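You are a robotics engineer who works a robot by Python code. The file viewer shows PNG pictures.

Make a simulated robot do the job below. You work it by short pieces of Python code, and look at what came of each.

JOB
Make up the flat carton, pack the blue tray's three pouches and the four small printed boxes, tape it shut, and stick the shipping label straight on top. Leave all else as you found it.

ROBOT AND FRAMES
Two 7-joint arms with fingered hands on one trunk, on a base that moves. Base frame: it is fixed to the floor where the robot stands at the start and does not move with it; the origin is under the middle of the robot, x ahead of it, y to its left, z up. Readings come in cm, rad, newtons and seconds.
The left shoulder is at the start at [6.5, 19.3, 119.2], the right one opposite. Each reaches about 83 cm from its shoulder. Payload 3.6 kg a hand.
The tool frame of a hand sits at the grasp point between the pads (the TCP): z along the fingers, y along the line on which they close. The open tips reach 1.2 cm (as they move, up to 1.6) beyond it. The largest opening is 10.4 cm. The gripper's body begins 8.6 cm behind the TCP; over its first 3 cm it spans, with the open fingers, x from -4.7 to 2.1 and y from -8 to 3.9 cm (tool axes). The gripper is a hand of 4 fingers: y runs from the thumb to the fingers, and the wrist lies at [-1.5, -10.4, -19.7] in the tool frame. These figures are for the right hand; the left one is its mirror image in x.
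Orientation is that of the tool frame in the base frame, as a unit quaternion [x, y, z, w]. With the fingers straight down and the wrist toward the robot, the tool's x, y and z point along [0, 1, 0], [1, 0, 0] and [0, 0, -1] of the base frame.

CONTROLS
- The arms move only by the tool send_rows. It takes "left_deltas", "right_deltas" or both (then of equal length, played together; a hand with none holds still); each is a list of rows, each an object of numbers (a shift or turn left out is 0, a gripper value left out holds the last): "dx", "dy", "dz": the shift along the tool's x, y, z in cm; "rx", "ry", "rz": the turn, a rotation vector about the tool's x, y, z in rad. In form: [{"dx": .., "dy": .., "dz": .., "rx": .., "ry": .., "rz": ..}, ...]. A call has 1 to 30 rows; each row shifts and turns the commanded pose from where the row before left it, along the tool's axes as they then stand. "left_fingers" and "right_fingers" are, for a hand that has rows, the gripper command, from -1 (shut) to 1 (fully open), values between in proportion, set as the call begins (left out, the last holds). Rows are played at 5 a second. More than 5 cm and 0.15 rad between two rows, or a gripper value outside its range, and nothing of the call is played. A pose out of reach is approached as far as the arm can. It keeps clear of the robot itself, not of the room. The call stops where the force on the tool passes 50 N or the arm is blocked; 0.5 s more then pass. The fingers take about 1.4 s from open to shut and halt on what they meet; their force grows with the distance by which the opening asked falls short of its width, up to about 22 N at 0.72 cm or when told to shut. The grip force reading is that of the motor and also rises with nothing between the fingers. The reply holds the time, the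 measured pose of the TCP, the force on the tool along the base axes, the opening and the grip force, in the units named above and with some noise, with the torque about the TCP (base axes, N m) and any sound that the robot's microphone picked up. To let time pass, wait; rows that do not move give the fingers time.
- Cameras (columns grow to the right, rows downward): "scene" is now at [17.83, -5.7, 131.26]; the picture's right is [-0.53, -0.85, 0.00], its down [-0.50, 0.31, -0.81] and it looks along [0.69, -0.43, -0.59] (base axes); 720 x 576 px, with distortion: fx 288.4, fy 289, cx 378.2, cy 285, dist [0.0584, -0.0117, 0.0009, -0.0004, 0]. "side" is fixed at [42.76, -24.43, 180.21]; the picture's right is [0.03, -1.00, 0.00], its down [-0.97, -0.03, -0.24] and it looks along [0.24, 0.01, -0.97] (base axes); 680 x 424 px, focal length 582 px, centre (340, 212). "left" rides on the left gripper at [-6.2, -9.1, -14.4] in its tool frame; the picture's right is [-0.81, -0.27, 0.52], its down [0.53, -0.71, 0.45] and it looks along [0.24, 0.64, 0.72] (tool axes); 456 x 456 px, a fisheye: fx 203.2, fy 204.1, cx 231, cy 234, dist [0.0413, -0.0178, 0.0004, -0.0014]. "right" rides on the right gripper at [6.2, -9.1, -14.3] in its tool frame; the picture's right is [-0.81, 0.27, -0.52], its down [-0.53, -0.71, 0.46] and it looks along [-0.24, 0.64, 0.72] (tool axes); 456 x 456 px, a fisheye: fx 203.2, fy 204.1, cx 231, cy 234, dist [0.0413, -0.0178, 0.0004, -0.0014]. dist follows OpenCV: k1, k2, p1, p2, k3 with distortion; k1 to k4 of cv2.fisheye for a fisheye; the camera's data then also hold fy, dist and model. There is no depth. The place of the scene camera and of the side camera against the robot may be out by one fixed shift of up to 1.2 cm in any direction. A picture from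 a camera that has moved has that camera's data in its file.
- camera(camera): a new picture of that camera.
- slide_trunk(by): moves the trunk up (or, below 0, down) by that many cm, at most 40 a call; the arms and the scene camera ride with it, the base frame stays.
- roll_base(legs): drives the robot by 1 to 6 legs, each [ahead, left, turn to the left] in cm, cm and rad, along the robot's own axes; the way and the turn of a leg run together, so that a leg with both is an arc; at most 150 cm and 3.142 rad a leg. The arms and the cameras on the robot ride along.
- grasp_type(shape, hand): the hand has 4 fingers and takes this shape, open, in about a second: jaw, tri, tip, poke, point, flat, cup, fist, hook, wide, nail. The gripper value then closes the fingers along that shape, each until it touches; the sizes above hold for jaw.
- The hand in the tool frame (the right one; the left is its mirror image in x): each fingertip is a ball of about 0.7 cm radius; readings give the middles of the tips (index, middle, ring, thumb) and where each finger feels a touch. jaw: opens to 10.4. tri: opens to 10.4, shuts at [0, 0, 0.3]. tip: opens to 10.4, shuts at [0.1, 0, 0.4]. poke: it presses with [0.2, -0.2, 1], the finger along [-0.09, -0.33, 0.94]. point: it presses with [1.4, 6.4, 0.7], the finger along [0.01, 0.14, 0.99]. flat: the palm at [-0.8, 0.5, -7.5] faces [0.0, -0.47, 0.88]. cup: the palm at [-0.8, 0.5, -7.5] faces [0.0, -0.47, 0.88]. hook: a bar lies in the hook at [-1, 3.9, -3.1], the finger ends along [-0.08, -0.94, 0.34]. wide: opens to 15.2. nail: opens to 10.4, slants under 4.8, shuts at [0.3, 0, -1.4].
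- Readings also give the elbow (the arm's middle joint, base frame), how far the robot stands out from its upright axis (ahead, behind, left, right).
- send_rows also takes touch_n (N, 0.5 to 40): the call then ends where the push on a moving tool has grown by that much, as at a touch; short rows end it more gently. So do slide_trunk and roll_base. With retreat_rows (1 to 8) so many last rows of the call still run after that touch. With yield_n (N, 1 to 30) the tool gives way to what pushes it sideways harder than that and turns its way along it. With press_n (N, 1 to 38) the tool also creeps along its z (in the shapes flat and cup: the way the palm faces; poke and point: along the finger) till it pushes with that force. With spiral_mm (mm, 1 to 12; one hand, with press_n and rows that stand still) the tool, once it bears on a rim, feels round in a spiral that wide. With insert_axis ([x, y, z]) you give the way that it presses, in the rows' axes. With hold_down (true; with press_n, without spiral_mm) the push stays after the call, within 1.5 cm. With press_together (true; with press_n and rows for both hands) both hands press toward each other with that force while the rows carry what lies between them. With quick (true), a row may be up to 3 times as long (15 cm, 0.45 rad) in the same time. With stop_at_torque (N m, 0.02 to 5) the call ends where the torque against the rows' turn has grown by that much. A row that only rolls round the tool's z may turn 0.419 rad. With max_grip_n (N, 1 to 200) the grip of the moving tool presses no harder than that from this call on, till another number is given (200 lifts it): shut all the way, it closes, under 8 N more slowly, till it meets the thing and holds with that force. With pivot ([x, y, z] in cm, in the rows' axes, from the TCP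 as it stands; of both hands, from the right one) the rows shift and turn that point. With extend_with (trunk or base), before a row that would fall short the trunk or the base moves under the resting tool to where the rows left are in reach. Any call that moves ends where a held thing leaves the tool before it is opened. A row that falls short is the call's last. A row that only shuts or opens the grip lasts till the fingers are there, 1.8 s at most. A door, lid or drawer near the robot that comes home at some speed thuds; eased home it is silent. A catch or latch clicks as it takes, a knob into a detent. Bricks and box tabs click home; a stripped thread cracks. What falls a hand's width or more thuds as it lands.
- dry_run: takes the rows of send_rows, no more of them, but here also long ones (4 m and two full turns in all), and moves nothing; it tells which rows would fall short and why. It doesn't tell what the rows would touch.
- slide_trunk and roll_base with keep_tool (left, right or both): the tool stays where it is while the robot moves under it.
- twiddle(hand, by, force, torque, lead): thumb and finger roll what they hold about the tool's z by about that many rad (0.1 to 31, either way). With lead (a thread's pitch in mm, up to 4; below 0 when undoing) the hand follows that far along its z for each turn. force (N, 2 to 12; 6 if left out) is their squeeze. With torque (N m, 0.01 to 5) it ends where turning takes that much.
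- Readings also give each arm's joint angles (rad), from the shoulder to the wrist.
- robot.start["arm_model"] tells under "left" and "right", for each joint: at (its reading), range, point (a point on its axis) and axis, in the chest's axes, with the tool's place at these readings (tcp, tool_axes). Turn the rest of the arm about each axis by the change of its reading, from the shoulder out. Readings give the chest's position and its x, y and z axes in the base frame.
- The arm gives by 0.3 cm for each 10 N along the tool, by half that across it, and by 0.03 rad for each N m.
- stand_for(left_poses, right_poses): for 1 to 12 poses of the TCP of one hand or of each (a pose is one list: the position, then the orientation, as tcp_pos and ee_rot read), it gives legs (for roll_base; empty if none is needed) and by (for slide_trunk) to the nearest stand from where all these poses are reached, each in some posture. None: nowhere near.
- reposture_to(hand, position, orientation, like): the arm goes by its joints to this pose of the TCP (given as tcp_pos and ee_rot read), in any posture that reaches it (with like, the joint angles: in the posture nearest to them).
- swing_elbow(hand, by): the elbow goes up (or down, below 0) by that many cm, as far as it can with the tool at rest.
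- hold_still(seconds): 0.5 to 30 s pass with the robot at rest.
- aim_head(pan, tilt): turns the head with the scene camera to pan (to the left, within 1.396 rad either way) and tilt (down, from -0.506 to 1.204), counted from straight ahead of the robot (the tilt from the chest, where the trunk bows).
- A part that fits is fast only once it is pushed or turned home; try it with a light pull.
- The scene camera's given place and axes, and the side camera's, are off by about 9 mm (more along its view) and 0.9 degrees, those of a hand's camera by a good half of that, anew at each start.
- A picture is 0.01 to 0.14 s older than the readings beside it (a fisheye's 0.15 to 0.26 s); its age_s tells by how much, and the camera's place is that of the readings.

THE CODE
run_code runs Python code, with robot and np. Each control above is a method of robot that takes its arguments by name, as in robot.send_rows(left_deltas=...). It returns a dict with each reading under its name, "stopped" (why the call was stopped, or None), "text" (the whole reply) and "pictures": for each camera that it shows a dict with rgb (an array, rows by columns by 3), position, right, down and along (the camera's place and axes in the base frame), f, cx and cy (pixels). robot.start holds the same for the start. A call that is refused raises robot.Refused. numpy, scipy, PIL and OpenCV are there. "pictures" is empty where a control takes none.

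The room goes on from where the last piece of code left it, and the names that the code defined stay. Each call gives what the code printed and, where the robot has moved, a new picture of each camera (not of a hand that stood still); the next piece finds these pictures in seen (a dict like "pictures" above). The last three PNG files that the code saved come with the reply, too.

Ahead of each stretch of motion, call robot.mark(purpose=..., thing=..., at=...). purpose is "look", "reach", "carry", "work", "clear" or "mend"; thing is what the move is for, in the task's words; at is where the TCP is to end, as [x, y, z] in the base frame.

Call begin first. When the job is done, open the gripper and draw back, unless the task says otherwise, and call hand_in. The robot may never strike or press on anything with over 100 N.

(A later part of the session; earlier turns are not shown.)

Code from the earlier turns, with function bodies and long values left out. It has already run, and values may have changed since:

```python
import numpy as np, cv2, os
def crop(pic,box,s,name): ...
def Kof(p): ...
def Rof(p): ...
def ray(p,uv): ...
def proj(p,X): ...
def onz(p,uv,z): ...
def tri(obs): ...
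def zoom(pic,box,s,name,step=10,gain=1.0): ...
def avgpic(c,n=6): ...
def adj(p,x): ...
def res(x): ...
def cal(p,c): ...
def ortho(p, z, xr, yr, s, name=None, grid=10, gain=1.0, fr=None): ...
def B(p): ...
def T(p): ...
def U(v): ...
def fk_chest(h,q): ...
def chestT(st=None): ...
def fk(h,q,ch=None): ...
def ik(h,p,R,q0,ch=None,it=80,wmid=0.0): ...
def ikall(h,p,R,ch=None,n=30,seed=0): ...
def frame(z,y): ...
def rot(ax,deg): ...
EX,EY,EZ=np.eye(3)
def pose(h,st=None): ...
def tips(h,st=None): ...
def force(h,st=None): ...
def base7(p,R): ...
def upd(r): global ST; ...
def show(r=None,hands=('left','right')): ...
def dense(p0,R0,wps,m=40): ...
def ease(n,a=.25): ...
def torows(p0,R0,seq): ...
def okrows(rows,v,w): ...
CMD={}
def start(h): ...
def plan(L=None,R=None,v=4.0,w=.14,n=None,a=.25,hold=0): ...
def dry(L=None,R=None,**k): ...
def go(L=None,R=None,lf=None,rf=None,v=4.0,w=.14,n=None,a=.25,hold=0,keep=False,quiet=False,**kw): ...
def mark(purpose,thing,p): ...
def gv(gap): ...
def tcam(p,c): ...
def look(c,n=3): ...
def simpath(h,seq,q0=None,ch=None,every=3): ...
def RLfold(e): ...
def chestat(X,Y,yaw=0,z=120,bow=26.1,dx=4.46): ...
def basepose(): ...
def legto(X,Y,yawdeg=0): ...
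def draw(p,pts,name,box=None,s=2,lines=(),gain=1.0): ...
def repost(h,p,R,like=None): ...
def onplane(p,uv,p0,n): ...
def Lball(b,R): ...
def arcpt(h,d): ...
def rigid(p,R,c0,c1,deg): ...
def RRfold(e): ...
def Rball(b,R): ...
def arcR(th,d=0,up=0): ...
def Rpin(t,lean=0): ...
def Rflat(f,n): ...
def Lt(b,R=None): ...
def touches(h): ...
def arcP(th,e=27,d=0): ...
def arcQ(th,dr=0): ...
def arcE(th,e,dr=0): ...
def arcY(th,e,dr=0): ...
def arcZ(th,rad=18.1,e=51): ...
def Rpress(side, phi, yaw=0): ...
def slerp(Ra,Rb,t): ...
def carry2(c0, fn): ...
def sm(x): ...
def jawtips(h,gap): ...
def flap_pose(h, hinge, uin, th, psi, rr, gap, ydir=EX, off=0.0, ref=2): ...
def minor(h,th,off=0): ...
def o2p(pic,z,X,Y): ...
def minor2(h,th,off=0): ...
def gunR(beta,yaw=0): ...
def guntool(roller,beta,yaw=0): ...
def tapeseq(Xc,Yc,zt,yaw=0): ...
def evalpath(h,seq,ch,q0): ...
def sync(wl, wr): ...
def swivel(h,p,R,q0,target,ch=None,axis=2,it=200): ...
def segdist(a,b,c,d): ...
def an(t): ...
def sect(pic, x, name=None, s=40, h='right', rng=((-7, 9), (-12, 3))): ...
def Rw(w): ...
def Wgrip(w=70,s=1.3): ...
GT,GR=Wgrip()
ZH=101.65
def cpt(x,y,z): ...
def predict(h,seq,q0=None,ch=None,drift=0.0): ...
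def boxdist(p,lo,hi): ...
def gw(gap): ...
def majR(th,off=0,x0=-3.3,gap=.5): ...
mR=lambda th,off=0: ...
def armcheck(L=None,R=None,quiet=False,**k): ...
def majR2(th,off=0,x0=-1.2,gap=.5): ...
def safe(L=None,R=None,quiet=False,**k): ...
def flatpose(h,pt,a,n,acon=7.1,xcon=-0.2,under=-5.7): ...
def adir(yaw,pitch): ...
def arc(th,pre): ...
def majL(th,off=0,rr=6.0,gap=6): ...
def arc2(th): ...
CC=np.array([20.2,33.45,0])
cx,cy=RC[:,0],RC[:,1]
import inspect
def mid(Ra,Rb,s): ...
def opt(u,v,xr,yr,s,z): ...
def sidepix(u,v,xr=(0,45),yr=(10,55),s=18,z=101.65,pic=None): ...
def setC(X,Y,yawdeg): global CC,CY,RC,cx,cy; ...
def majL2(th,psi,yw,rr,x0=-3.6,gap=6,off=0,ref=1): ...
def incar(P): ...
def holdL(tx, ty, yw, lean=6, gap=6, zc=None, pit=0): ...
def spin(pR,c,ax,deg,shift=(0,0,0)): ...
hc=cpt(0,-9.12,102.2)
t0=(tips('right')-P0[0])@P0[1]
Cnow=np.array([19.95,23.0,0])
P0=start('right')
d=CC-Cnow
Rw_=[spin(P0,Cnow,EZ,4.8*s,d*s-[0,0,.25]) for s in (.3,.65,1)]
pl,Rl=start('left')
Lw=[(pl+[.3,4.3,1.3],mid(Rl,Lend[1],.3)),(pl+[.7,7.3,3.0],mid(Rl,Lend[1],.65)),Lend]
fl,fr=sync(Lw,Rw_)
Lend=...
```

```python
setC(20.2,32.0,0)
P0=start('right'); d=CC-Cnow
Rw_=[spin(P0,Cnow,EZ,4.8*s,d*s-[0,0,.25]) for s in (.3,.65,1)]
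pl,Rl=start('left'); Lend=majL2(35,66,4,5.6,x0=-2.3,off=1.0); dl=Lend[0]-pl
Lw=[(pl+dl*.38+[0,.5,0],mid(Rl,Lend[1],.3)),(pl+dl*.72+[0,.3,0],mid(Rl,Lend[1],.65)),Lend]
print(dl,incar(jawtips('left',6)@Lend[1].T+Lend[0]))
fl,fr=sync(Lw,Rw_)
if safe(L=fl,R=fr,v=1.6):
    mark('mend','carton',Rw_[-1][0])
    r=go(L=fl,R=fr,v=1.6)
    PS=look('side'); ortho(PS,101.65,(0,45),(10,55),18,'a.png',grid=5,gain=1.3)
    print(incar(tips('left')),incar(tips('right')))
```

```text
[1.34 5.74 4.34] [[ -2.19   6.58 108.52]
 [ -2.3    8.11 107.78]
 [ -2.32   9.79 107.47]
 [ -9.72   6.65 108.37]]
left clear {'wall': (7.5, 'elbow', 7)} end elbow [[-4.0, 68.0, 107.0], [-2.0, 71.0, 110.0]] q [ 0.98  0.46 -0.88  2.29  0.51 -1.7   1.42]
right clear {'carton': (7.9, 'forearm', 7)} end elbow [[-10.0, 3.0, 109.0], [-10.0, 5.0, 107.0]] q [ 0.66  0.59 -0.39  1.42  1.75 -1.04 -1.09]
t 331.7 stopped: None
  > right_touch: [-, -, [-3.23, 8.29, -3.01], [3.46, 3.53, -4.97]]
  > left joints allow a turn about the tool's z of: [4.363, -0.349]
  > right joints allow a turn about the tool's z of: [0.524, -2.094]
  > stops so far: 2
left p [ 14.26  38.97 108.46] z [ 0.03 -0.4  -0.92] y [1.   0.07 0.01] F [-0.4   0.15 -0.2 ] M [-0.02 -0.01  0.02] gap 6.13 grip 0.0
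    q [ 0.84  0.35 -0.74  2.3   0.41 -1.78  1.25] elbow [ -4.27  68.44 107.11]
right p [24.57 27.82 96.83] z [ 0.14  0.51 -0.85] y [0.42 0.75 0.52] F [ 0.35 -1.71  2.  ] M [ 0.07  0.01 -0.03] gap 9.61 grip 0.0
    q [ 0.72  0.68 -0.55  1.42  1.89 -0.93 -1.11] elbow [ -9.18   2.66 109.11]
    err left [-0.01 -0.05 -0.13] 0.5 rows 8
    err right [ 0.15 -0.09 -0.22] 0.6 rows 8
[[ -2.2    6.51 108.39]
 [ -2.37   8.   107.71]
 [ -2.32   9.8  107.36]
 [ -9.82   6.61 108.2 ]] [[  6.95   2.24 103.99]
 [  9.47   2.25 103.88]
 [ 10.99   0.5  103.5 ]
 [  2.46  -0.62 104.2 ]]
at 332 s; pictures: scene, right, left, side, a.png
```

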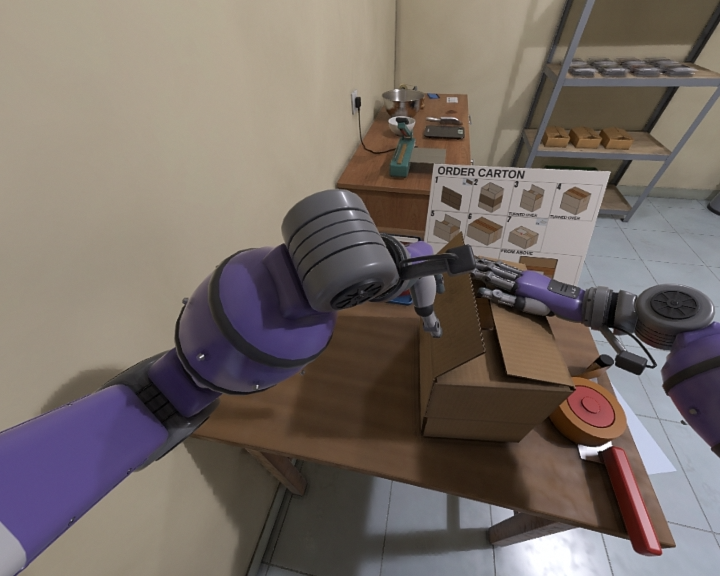

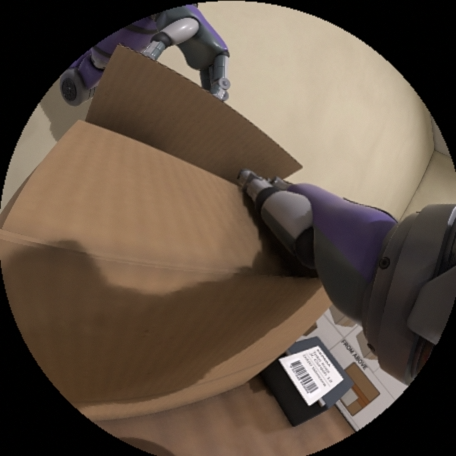

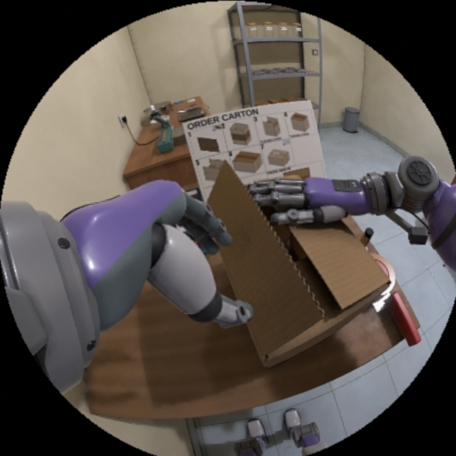

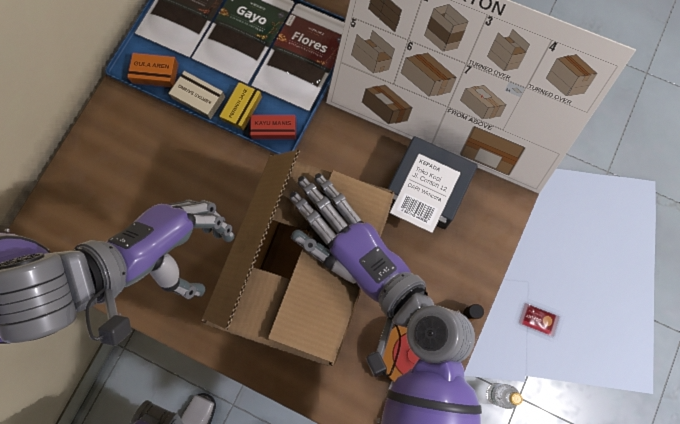

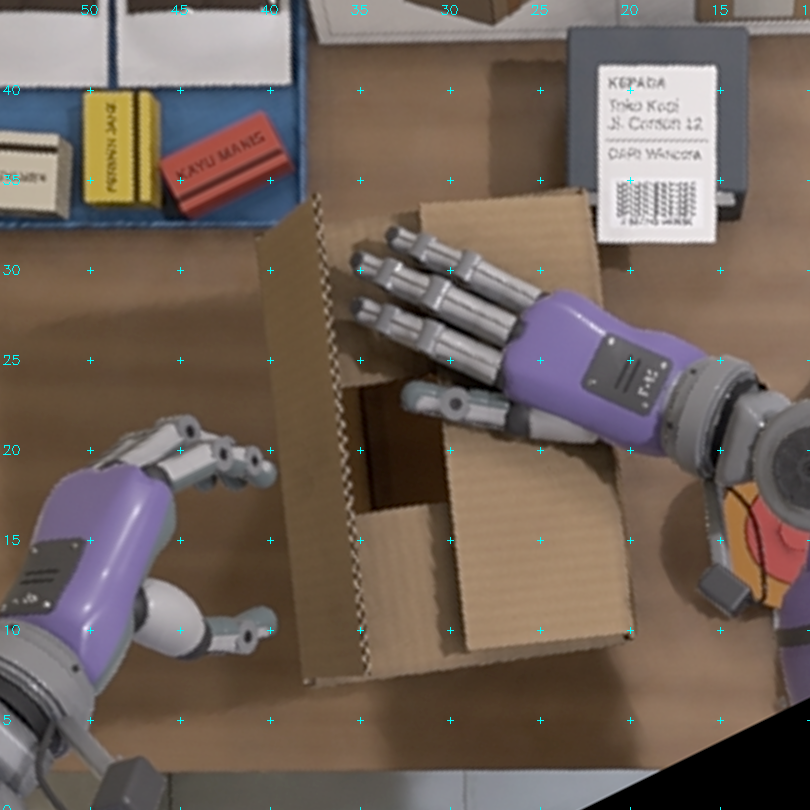

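```python
setC(20.4,30.3,6.0)
P0=start('right'); t0=(tips('right')-pose('right')[0])@pose('right')[1]; tc=tips('right')[:2].mean(0)
Rw_=[spin(P0,tc,cx,0,-cy*1.0+[0,0,1.6]),spin(P0,tc,cx,-1,-cy*2.4+[0,0,3.4]),spin(P0,tc,cx,-4,-cy*4.4+[0,0,5.3]),spin(P0,tc,cx,-14,-cy*8.2+[-1.5,0,5.6])]
for p,R in Rw_: print(incar(t0@R.T+p).round(1).tolist())
if safe(R=Rw_,v=1.5,w=.1):
    mark('reach','right long bottom flap',Rw_[-1][0])
    r=go(R=Rw_,v=1.5,w=.1)
    PS=look('side'); PC=look('scene'); ortho(PS,101.65,(0,45),(10,55),18,'a.png',grid=5,gain=1.3); zoom(PC,(400,220,660,470),4,'b.png',gain=1.3)
    print(incar(tips('left')),incar(tips('right')))
```

```text
[[7.1, 2.2, 105.6], [9.6, 2.0, 105.5], [11.0, 0.1, 105.1], [2.4, -0.2, 105.8]]
[[7.1, 0.8, 107.4], [9.6, 0.6, 107.3], [11.0, -1.3, 106.9], [2.4, -1.6, 107.6]]
[[7.1, -1.2, 109.3], [9.6, -1.4, 109.2], [11.0, -3.4, 108.9], [2.4, -3.5, 109.7]]
[[5.6, -4.8, 109.6], [8.1, -5.1, 109.5], [9.5, -7.0, 109.6], [0.9, -7.1, 110.3]]
right clear {'carton': (7.5, 'forearm', 0)} end elbow [[-10.0, -3.0, 115.0], [-10.0, -2.0, 113.0]] q [ 0.79  0.85 -0.39  1.54  1.71 -1.18 -0.94]
t 334.4 stopped: None
  > right joints allow a turn about the tool's z of: [3.491, -2.269]
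  > stops so far: 2
right p [ 23.98  18.23 104.19] z [ 0.17  0.29 -0.94] y [0.4  0.85 0.33] F [ 1.22 -0.98 -0.2 ] M [0.03 0.01 0.02] gap 9.61 grip 0.1
    q [ 0.85  0.94 -0.55  1.55  1.81 -1.07 -0.96] elbow [-10.44  -3.3  115.37]
    err right [-0.11  0.1   0.1 ] 0.2 rows 11
[[ -1.53   8.4  108.38]
 [ -1.54   9.9  107.7 ]
 [ -1.31  11.69 107.35]
 [ -9.1    9.3  108.19]] [[  5.52  -4.69 109.64]
 [  8.03  -4.96 109.59]
 [  9.51  -6.89 109.87]
 [  0.82  -7.06 110.35]]
at 334 s; pictures: scene, right, side, a.png, b.png
```

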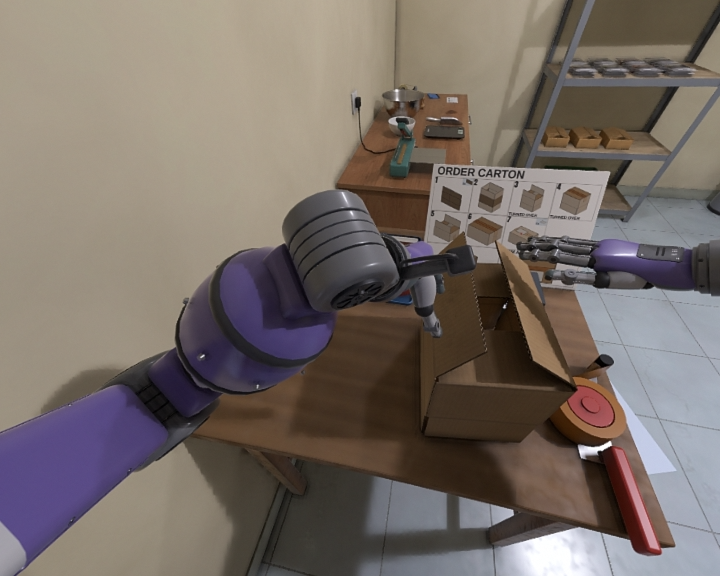

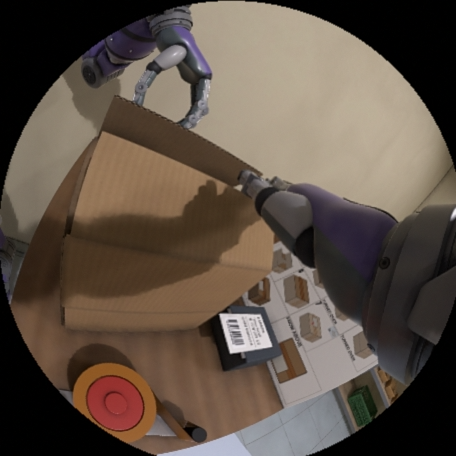

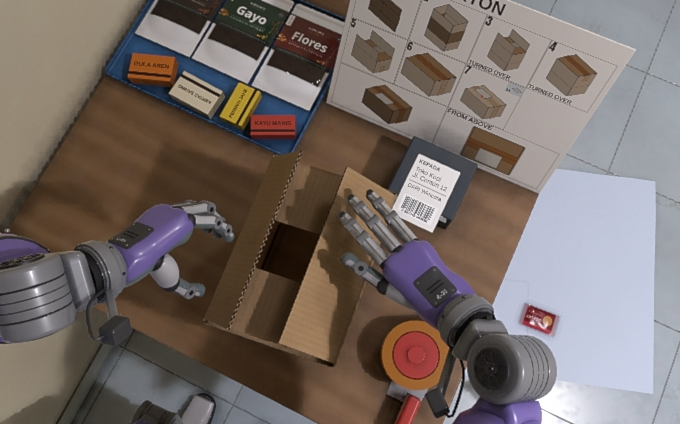

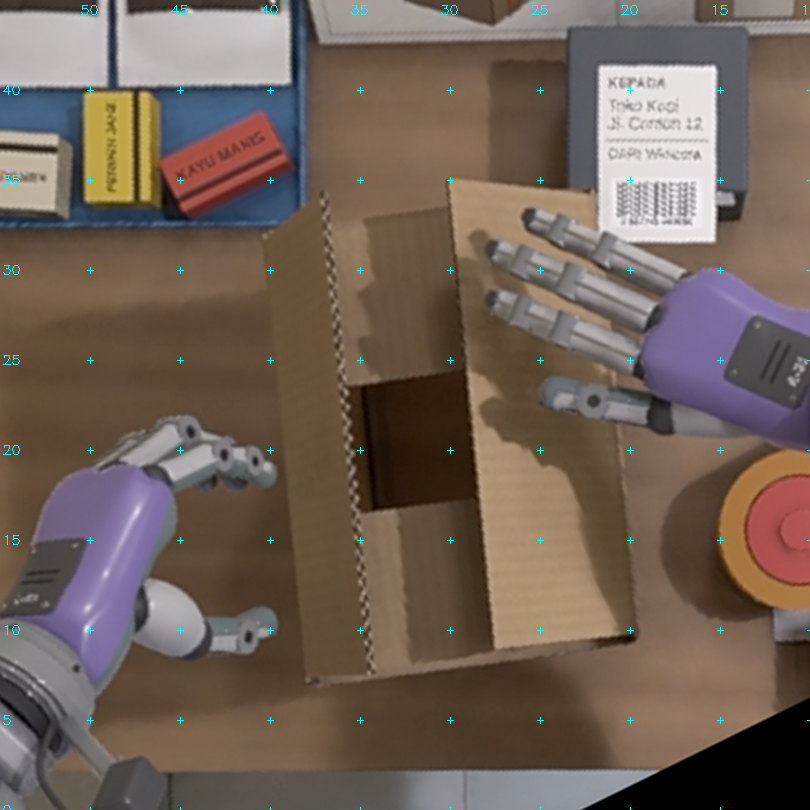

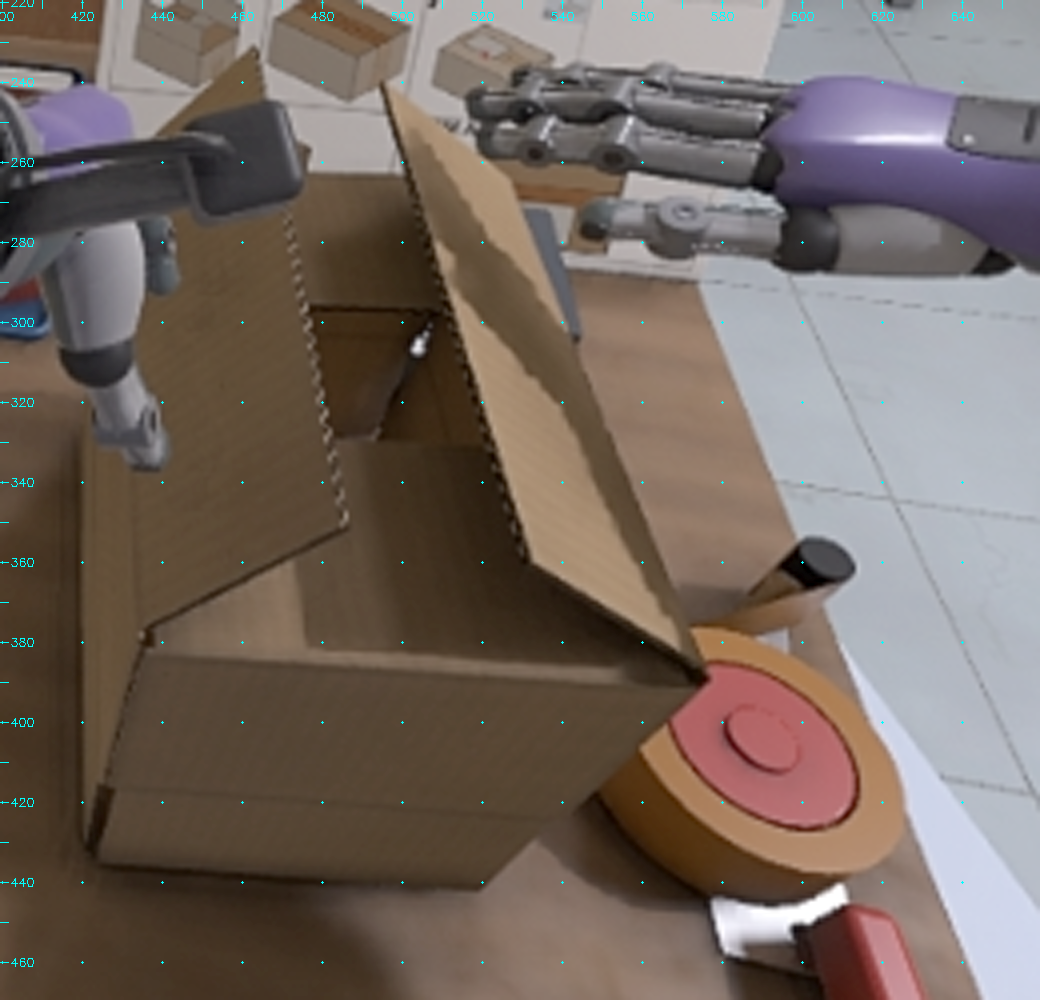

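```python
for nm,(u,v),(a,b) in [('Lflap near tip',(372,674),(486,350)),('Lflap far tip',(323,192),(463.5,231.5)),('Rflap near tip',(494,648),(531.5,359.5)),('Rflap far tip',(448,181),(495,240)),('NR',(636,641),(576,389)),('NL',(313,682),(435.5,378.5))]:
    X_,e_=tri([(PS,sidepix(u,v)),(PC,(a,b))]); print(nm,X_,incar(X_-[.35,0,0]),e_)
setC(20.45,30.2,6.0)
Rr=start('right')[1]; tR=(tips('right')-pose('right')[0])@pose('right')[1]
def tipR(th,rr=6.3,x0=3.0,off=0,R=None):
    R=Rr if R is None else R
    t=np.radians(th); e=np.sin(t)*cy+np.cos(t)*EZ; n=-np.cos(t)*cy+np.sin(t)*EZ; b=tR@R.T
    return cpt(x0,-9.12,ZH)-cx*(b[0]@cx)+e*(rr-b[0]@e)+n*(0.15+0.66+off-(b@n).min()),R
LS=[majL2(35,66,-2,6.3,x0=-2.3,ref=0,off=.2),majL2(48,70,-4,6.3,x0=-2.3,ref=0),majL2(62,76,-6,6.3,x0=-2.3,ref=0),majL2(76,82,-8,6.3,x0=-2.3,ref=0),majL2(88,87,-10,6.3,x0=-2.3,ref=0)]
RS=[tipR(50,off=.3),tipR(60),tipR(70),tipR(80),tipR(89)]
for (p,R),(q,Q) in zip(LS,RS): print(incar(jawtips('left',6)@R.T+p).round(1).tolist(),incar(tR@Q.T+q).round(1).tolist())
fl,fr=sync(LS,RS); print(safe(L=fl,R=fr,v=1.2))
```

```text
Lflap near tip [  7.98  33.02 109.29] [-12.42   4.04 109.29] [0.21, 0.21]
Lflap far tip [ 32.11  35.45 109.31] [ 11.84   3.93 109.31] [0.16, 0.16]
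Rflap near tip [  9.23  27.09 107.14] [-11.79  -1.98 107.14] [0.18, 0.18]
Rflap far tip [ 33.28  29.48 107.38] [ 12.38  -2.13 107.38] [0.19, 0.19]
NR [  9.52  19.8  101.77] [-12.27  -9.27 101.77] [0.18, 0.18]
NL [  7.24  37.85 101.62] [-12.65   8.92 101.62] [0.26, 0.26]
[[-2.3, 6.4, 107.4], [-2.2, 7.9, 106.7], [-2.1, 9.6, 106.3], [-9.8, 7.2, 107.2]] [[3.0, -5.0, 106.5], [5.5, -5.3, 106.5], [7.0, -7.2, 106.8], [-1.7, -7.4, 107.3]]
[[-2.3, 5.0, 106.5], [-2.2, 6.6, 105.8], [-2.0, 8.3, 105.7], [-9.7, 6.1, 106.4]] [[3.0, -4.1, 105.5], [5.5, -4.3, 105.5], [7.0, -6.3, 105.7], [-1.7, -6.4, 106.2]]
[[-2.3, 3.9, 105.3], [-2.1, 5.6, 104.9], [-1.9, 7.3, 104.9], [-9.7, 5.3, 105.3]] [[3.0, -3.5, 104.6], [5.5, -3.7, 104.5], [7.0, -5.7, 104.8], [-1.7, -5.8, 105.3]]
[[-2.3, 3.2, 104.0], [-2.1, 4.9, 103.7], [-1.7, 6.5, 103.9], [-9.6, 4.9, 104.0]] [[3.0, -3.1, 103.5], [5.5, -3.3, 103.5], [7.0, -5.3, 103.8], [-1.7, -5.4, 104.3]]
[[-2.3, 2.9, 102.8], [-2.0, 4.5, 102.6], [-1.6, 6.2, 103.0], [-9.6, 4.8, 102.9]] [[3.0, -2.8, 102.6], [5.5, -3.1, 102.6], [7.0, -5.0, 102.8], [-1.7, -5.2, 103.3]]
left clear {'wall': (8.8, 'elbow', 0), 'carton': (9.9, 'forearm', 14)} end elbow [[-1.0, 62.0, 109.0], [3.0, 65.0, 115.0]] q [ 1.23  0.26 -1.29  2.02  0.48 -1.78  1.39]
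right clear {} end elbow [[-13.0, -3.0, 113.0], [-13.0, -1.0, 111.0]] q [ 0.61  0.84 -0.41  1.59  1.7  -1.04 -1.03]
True
at 334 s; pictures: scene, side
```

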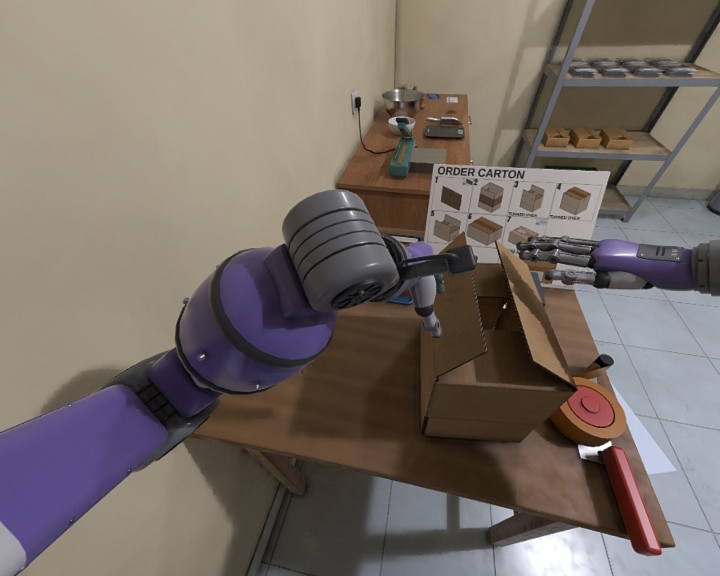

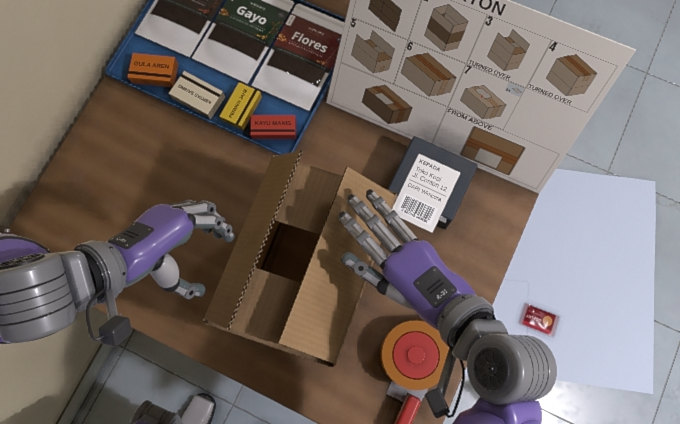

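```python
mark('work','long bottom flaps',LS[-1][0])
r=go(L=fl,R=fr,v=1.2)
PS=look('side'); PC=look('scene'); ortho(PS,101.65,(0,45),(10,55),18,'a.png',grid=5,gain=1.3)
print(incar(tips('left')),incar(tips('right')))
```

```text
t 337.8 stopped: None
  > left_touch: [[-1.0, 3.84, 1.26], [0.69, 3.59, 1.16], -, -]
  > right_touch: [[1.12, 9.47, -2.04], [-0.98, 10.49, -1.57], -, -]
  > left joints allow a turn about the tool's z of: [4.189, -1.571]
  > right joints allow a turn about the tool's z of: [2.443, -2.443]
  > stops so far: 2
left p [ 14.16  33.78 103.4 ] z [ 0.   -0.06 -1.  ] y [ 1.   -0.06  0.01] F [-0.21  1.89  4.5 ] M [-0.04 -0.17  0.08] gap 6.05 grip 0.0
    q [ 1.13  0.23 -1.19  2.04  0.39 -1.83  1.29] elbow [  1.56  63.88 112.1 ]
right p [21.41 19.77 97.33] z [ 0.17  0.3  -0.94] y [0.4  0.85 0.35] F [1.43 0.   2.9 ] M [ 0.29 -0.04 -0.07] gap 0.01 grip 0.1
    q [ 0.66  0.92 -0.54  1.59  1.8  -0.94 -1.05] elbow [-12.66  -2.93 112.7 ]
    err left [-0.06  0.11  0.3 ] 0.6 rows 15
    err right [0.09 0.05 0.17] 0.8 rows 15
[[ -2.34   2.98 103.09]
 [ -2.13   4.61 102.98]
 [ -1.67   6.36 103.27]
 [ -9.73   4.87 103.12]] [[  3.05  -2.84 103.05]
 [  5.63  -3.09 103.04]
 [  7.06  -5.07 103.11]
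 [ -1.63  -5.23 103.55]]
at 338 s; pictures: scene, right, left, side, a.png
```

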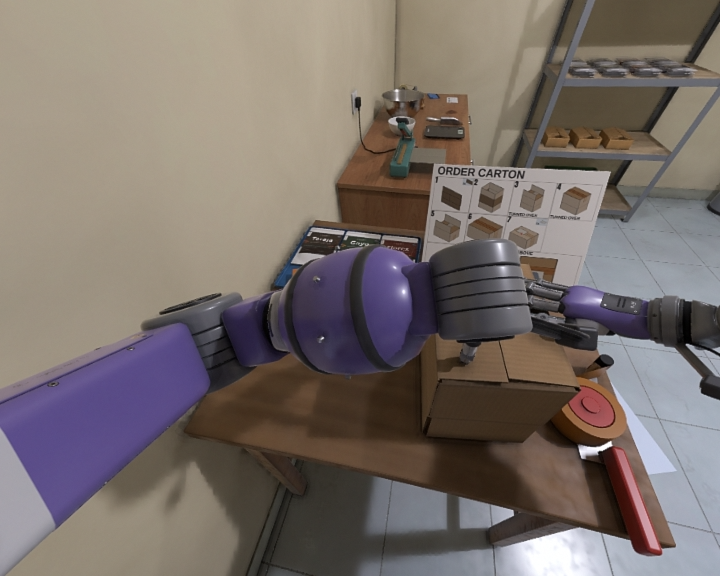

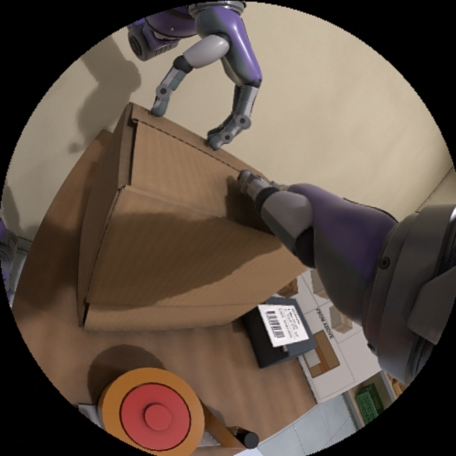

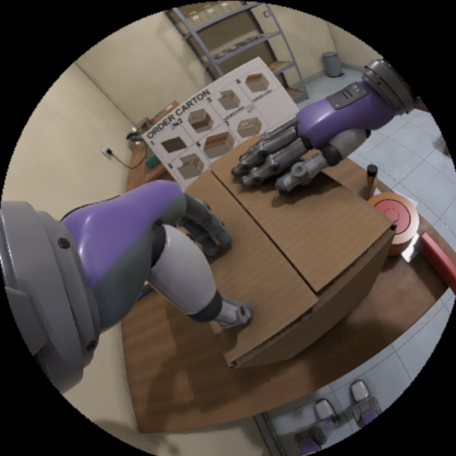

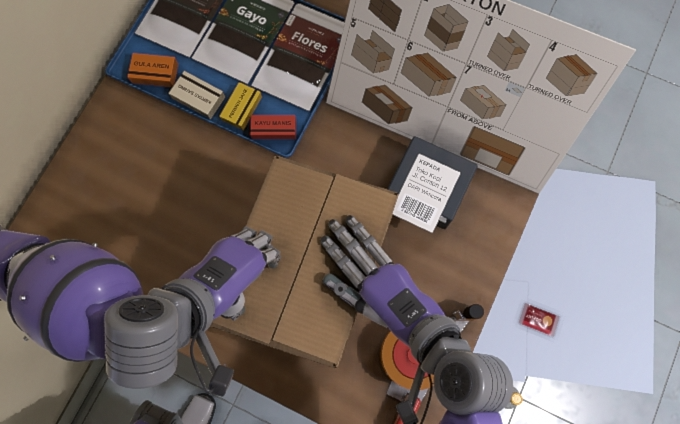

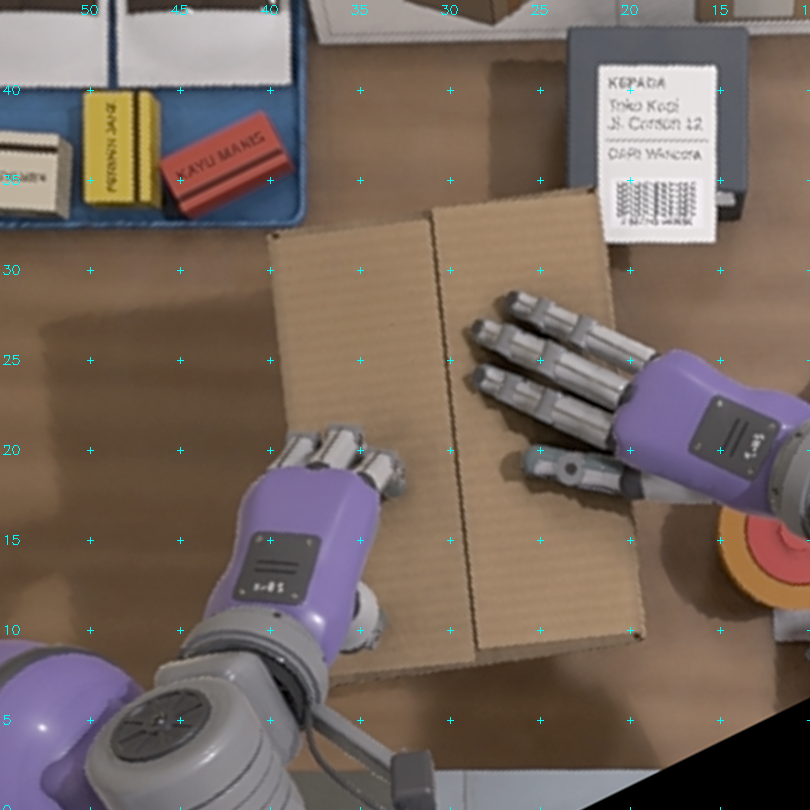

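```python
setC(20.4,29.8,5.6)
pl,Rl=pose('left'); tL=(tips('left')-pl)@Rl; th0=tips('left')[3].copy(); print(incar(tips('left')),tL)
def thumbL(yw,pit,z,lean=0,at=None):
    R=rot(cx,-lean)@rot(EZ,yw)@rot(cy,-pit)@frame(-EZ,cx); c=np.r_[(th0 if at is None else at)[:2],z]
    return c-R@tL[3],R
LS=[thumbL(-11,6,102.45,2),thumbL(-35,7,102.3,1),thumbL(-59,7,102.3),thumbL(-60,2,102.25)]
for p,R in LS: print(incar(tL@R.T+p).round(1).tolist())
pr,Rr=start('right'); RS=[(pr-[0,0,z],Rr) for z in (.6,.7,.7,.7)]
fl,fr=sync(LS,RS); print(safe(L=fl,R=fr,v=1.5,w=.1))
rows,seq=plan(L=fl,R=fr,v=1.5,w=.1)
for d in (0,.3): print([ (x[2].round().tolist()) for x in predict('left',seq['left'],drift=d)][::3])
```

```text
[[ -2.27   3.35 103.09]
 [ -2.08   4.99 102.98]
 [ -1.63   6.74 103.27]
 [ -9.67   5.2  103.12]] [[-0.61  3.7   0.37]
 [ 1.04  3.63  0.39]
 [ 2.82  3.79 -0.01]
 [ 0.01 -3.9   0.25]]
[[-2.4, 3.2, 103.2], [-2.1, 4.8, 103.1], [-1.7, 6.5, 103.5], [-9.7, 5.2, 102.4]]
[[-3.8, 0.4, 103.2], [-2.9, 1.8, 103.1], [-1.8, 3.2, 103.5], [-9.7, 5.2, 102.3]]
[[-6.3, -1.6, 103.1], [-4.9, -0.7, 103.1], [-3.4, 0.1, 103.5], [-9.7, 5.2, 102.3]]
[[-6.4, -1.7, 102.4], [-5.0, -0.8, 102.4], [-3.4, -0.0, 102.8], [-9.7, 5.2, 102.2]]
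left clear {'wall': (6.8, 'elbow', 10)} end elbow [[3.0, 69.0, 116.0], [3.0, 69.0, 118.0]] q [ 1.33  0.4  -1.36  2.    0.84 -1.19  0.61]
right clear {} end elbow [[-13.0, -3.0, 113.0], [-13.0, -1.0, 111.0]] q [ 0.6   0.83 -0.4   1.57  1.7  -1.04 -1.06]
True
[[1.0, 64.0, 112.0], [1.0, 66.0, 112.0], [1.0, 68.0, 114.0], [2.0, 70.0, 115.0], [3.0, 69.0, 116.0]]
[[2.0, 64.0, 112.0], [2.0, 66.0, 113.0], [2.0, 68.0, 115.0], [2.0, 70.0, 116.0], [3.0, 69.0, 118.0]]
at 338 s; pictures: scene, side
```

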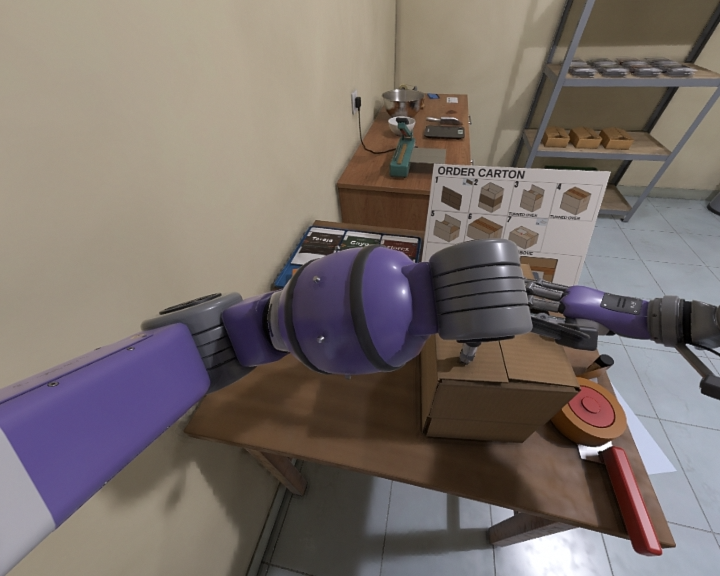

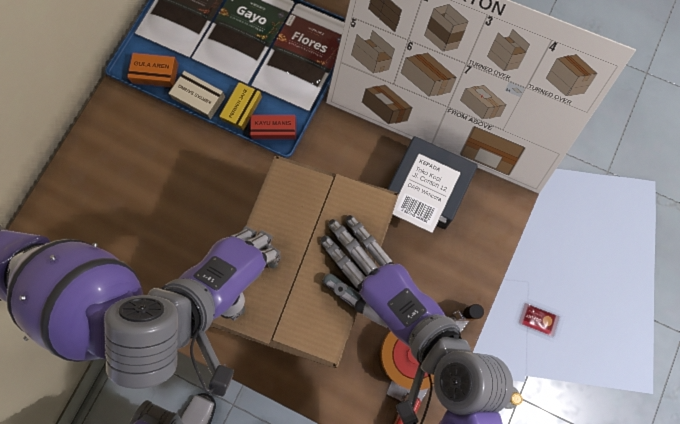

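```python
mark('work','long bottom flaps',LS[-1][0])
r=go(L=fl,R=fr,v=1.5,w=.1)
PS=look('side'); PR=look('right'); ortho(PS,101.65,(0,45),(10,55),18,'a.png',grid=5,gain=1.3); zoom(PR,(40,20,300,280),3.5,'b.png',step=20,gain=1.3)
print(incar(tips('left')),incar(tips('right')))
```

```text
t 341.0 stopped: None
  > left_touch: [-, -, -, [-0.4, -4.23, 1.07]]
  > right_touch: [[1.17, 9.51, -1.94], [-0.99, 10.46, -1.63], -, -]
  > left joints allow a turn about the tool's z of: [3.316, -2.443]
  > right joints allow a turn about the tool's z of: [0.524, -2.443]
  > stops so far: 2
left p [ 12.79  30.62 103.09] z [ 0.01 -0.02 -1.  ] y [ 0.58 -0.81  0.03] F [ 2.7  -2.28 10.7 ] M [0.34 0.3  0.01] gap 5.99 grip 0.2
    q [ 1.28  0.38 -1.29  1.98  0.84 -1.25  0.56] elbow [  2.73  68.38 116.37]
right p [21.35 19.86 96.74] z [ 0.17  0.3  -0.94] y [0.4  0.85 0.35] F [0.04 2.77 5.8 ] M [ 0.27 -0.2   0.03] gap 9.58 grip 0.1
    q [ 0.67  0.92 -0.57  1.58  1.82 -0.92 -1.08] elbow [-12.99  -2.91 113.06]
    err left [ 0.27 -0.24  0.45] 0.6 rows 13
    err right [-0.06  0.09  0.11] 0.4 rows 13
[[ -6.18  -1.96 102.82]
 [ -4.66  -1.22 102.79]
 [ -3.16  -0.32 103.18]
 [ -9.26   4.68 102.68]] [[  3.07  -2.3  102.46]
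 [  5.58  -2.5  102.46]
 [  6.83  -4.42 102.55]
 [ -1.62  -4.75 102.94]]
at 341 s; pictures: scene, right, left, side, a.png, b.png
```

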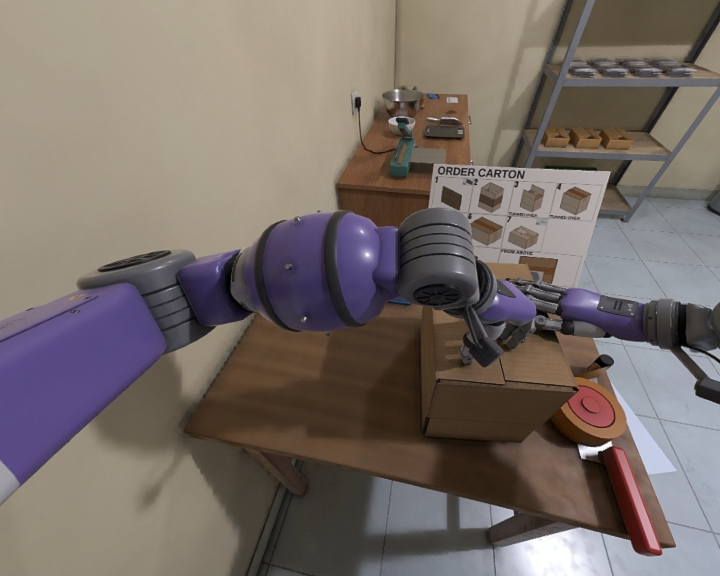

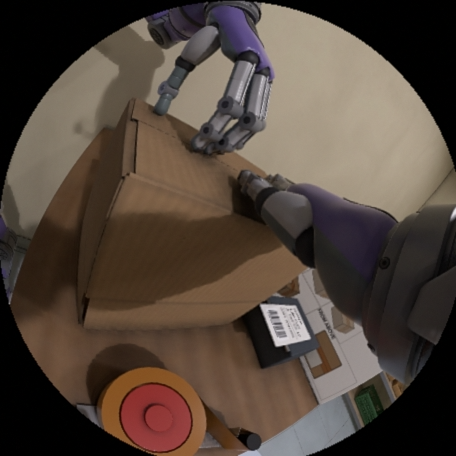

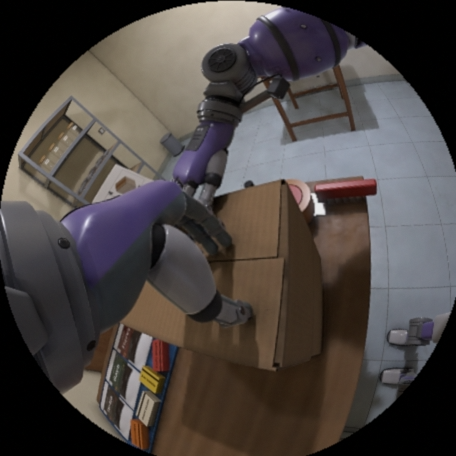

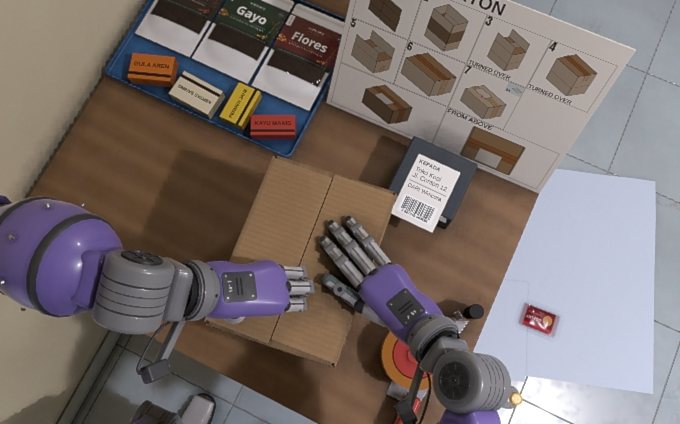

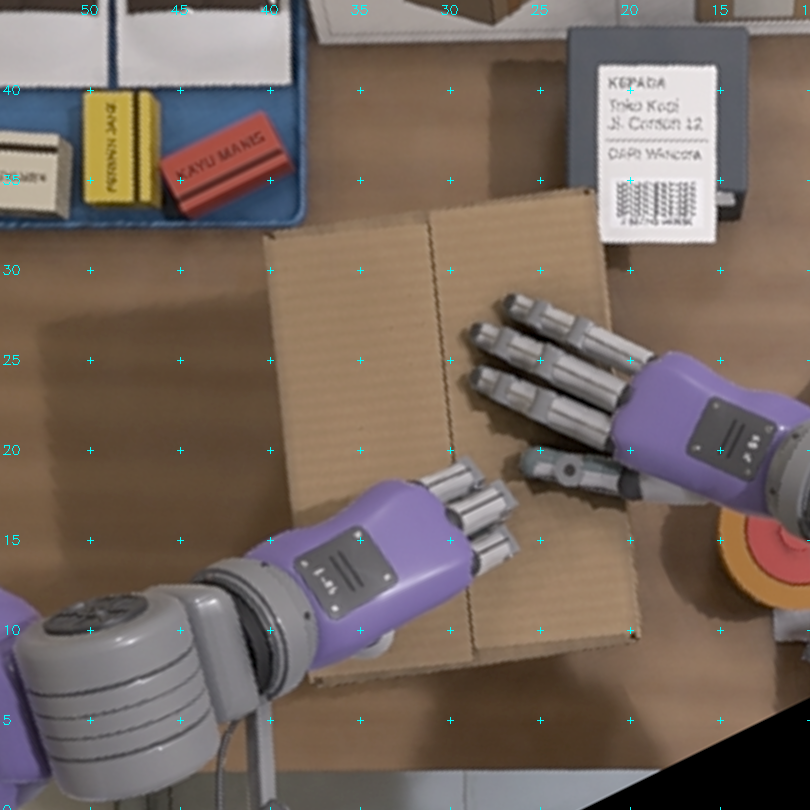

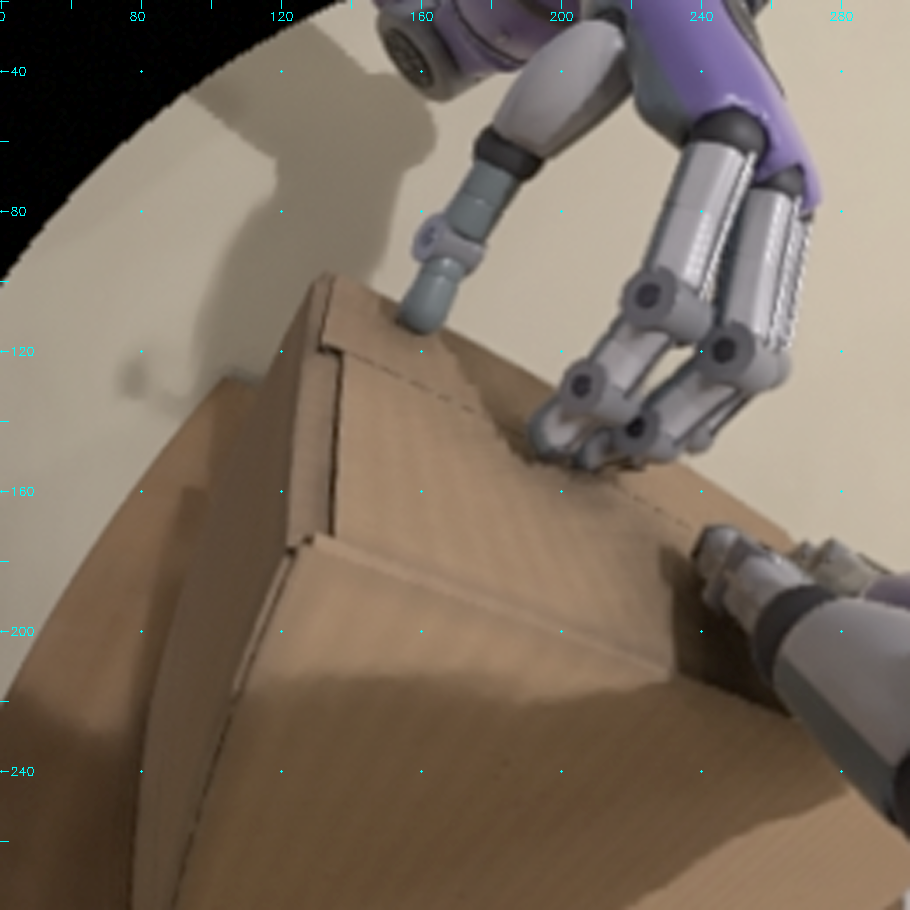

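```python
PC=look('scene'); PR=look('right'); PS=look('side')
ortho(PC,85.65,(-5,35),(-5,22),22,'a.png',grid=5,gain=1.2)
ortho(PR,85.65,(5,35),(-5,22),22,'b.png',grid=5,gain=1.2)
print(onz(PS,(414,354),86.6),GT,GR)
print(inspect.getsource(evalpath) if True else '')
```

```text
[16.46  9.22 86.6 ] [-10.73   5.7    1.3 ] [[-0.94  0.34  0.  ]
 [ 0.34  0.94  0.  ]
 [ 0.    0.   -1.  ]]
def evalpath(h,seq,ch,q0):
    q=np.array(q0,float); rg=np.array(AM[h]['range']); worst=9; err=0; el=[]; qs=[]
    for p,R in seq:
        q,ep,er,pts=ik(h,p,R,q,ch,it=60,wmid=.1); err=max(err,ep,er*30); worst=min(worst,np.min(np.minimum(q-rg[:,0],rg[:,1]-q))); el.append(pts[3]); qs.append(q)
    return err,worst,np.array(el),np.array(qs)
at 341 s; pictures: a.png, b.png
```

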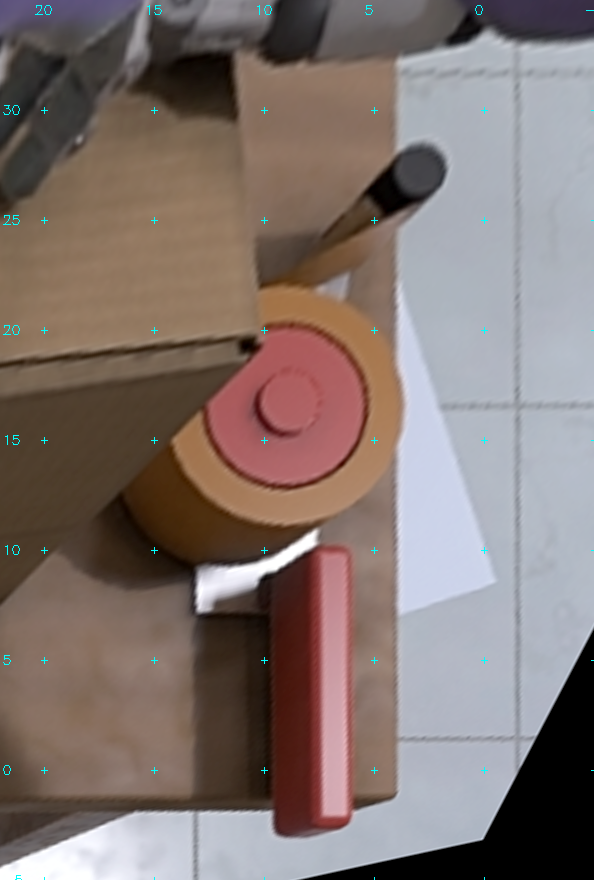

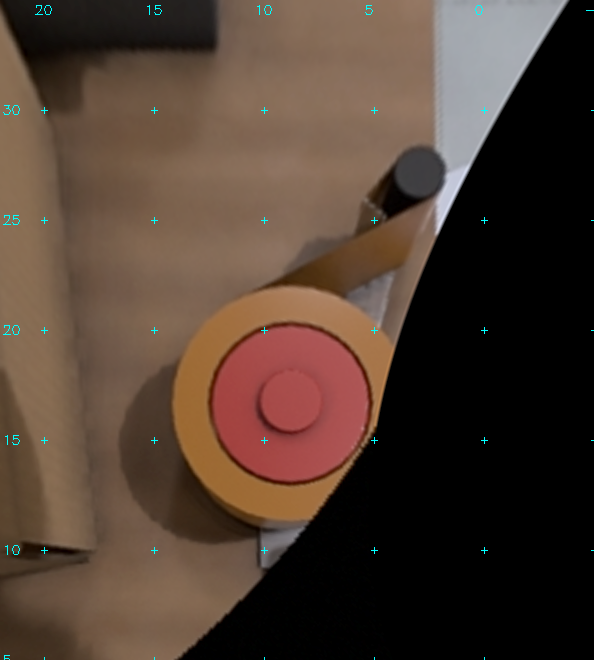

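```python
ROLL=np.array([16.5,8.85,0]); Rg=Rw(69.5); pg=ROLL+0.3*Rg[:,0]+[0,0,83.3]
Lh=thumbL(-60,-.7,102.2)
pr,Rr=start('right')
RS=[(pr,Rr),(pr+[0,-1,2.2],Rr),(np.array([18.5,12,102.0]),mid(Rr,Rg,.5)),(np.array([pg[0],pg[1]-1.5,98.5]),Rg)]
print(safe(L=[Lh],v=.3),safe(R=RS[1:],v=3))
mark('work','long bottom flaps',Lh[0]); r=go(L=[Lh],v=.3,n=2)
print(incar(tips('left')))
```

```text
left clear {'wall': (8.7, 'elbow', 0)} end elbow [[3.0, 68.0, 116.0], [3.0, 68.0, 117.0]] q [ 1.3   0.37 -1.32  1.96  0.86 -1.25  0.56]
right clear {} end elbow [[-15.0, -7.0, 119.0], [-15.0, -6.0, 118.0]] q [ 0.72  1.12 -0.52  1.57  1.74 -1.27 -1.07]
True True
t 342.1 stopped: None
  > left_touch: [[-1.02, 4.03, 1.12], [0.83, 3.78, 1.14], -, [-0.31, -4.22, 1.07]]
  > right_touch: [[1.2, 9.4, -1.99], [-0.97, 10.48, -1.51], -, -]
  > left joints allow a turn about the tool's z of: [3.316, -2.443]
  > stops so far: 2
left p [ 12.4   30.65 102.89] z [-0. -0. -1.] y [ 0.58 -0.82 -0.  ] F [ 3.78 -3.65 23.5 ] M [ 0.08  0.1  -0.1 ] gap 6.06 grip 0.0
    q [ 1.29  0.36 -1.29  1.97  0.86 -1.26  0.56] elbow [  2.97  67.98 116.43]
    err left [-0.13 -0.2   0.49] 0.8 rows 3
[[ -6.58  -1.89 102.52]
 [ -5.01  -1.12 102.51]
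 [ -3.55  -0.27 102.89]
 [ -9.64   4.97 102.59]]
at 342 s; pictures: scene, side
```

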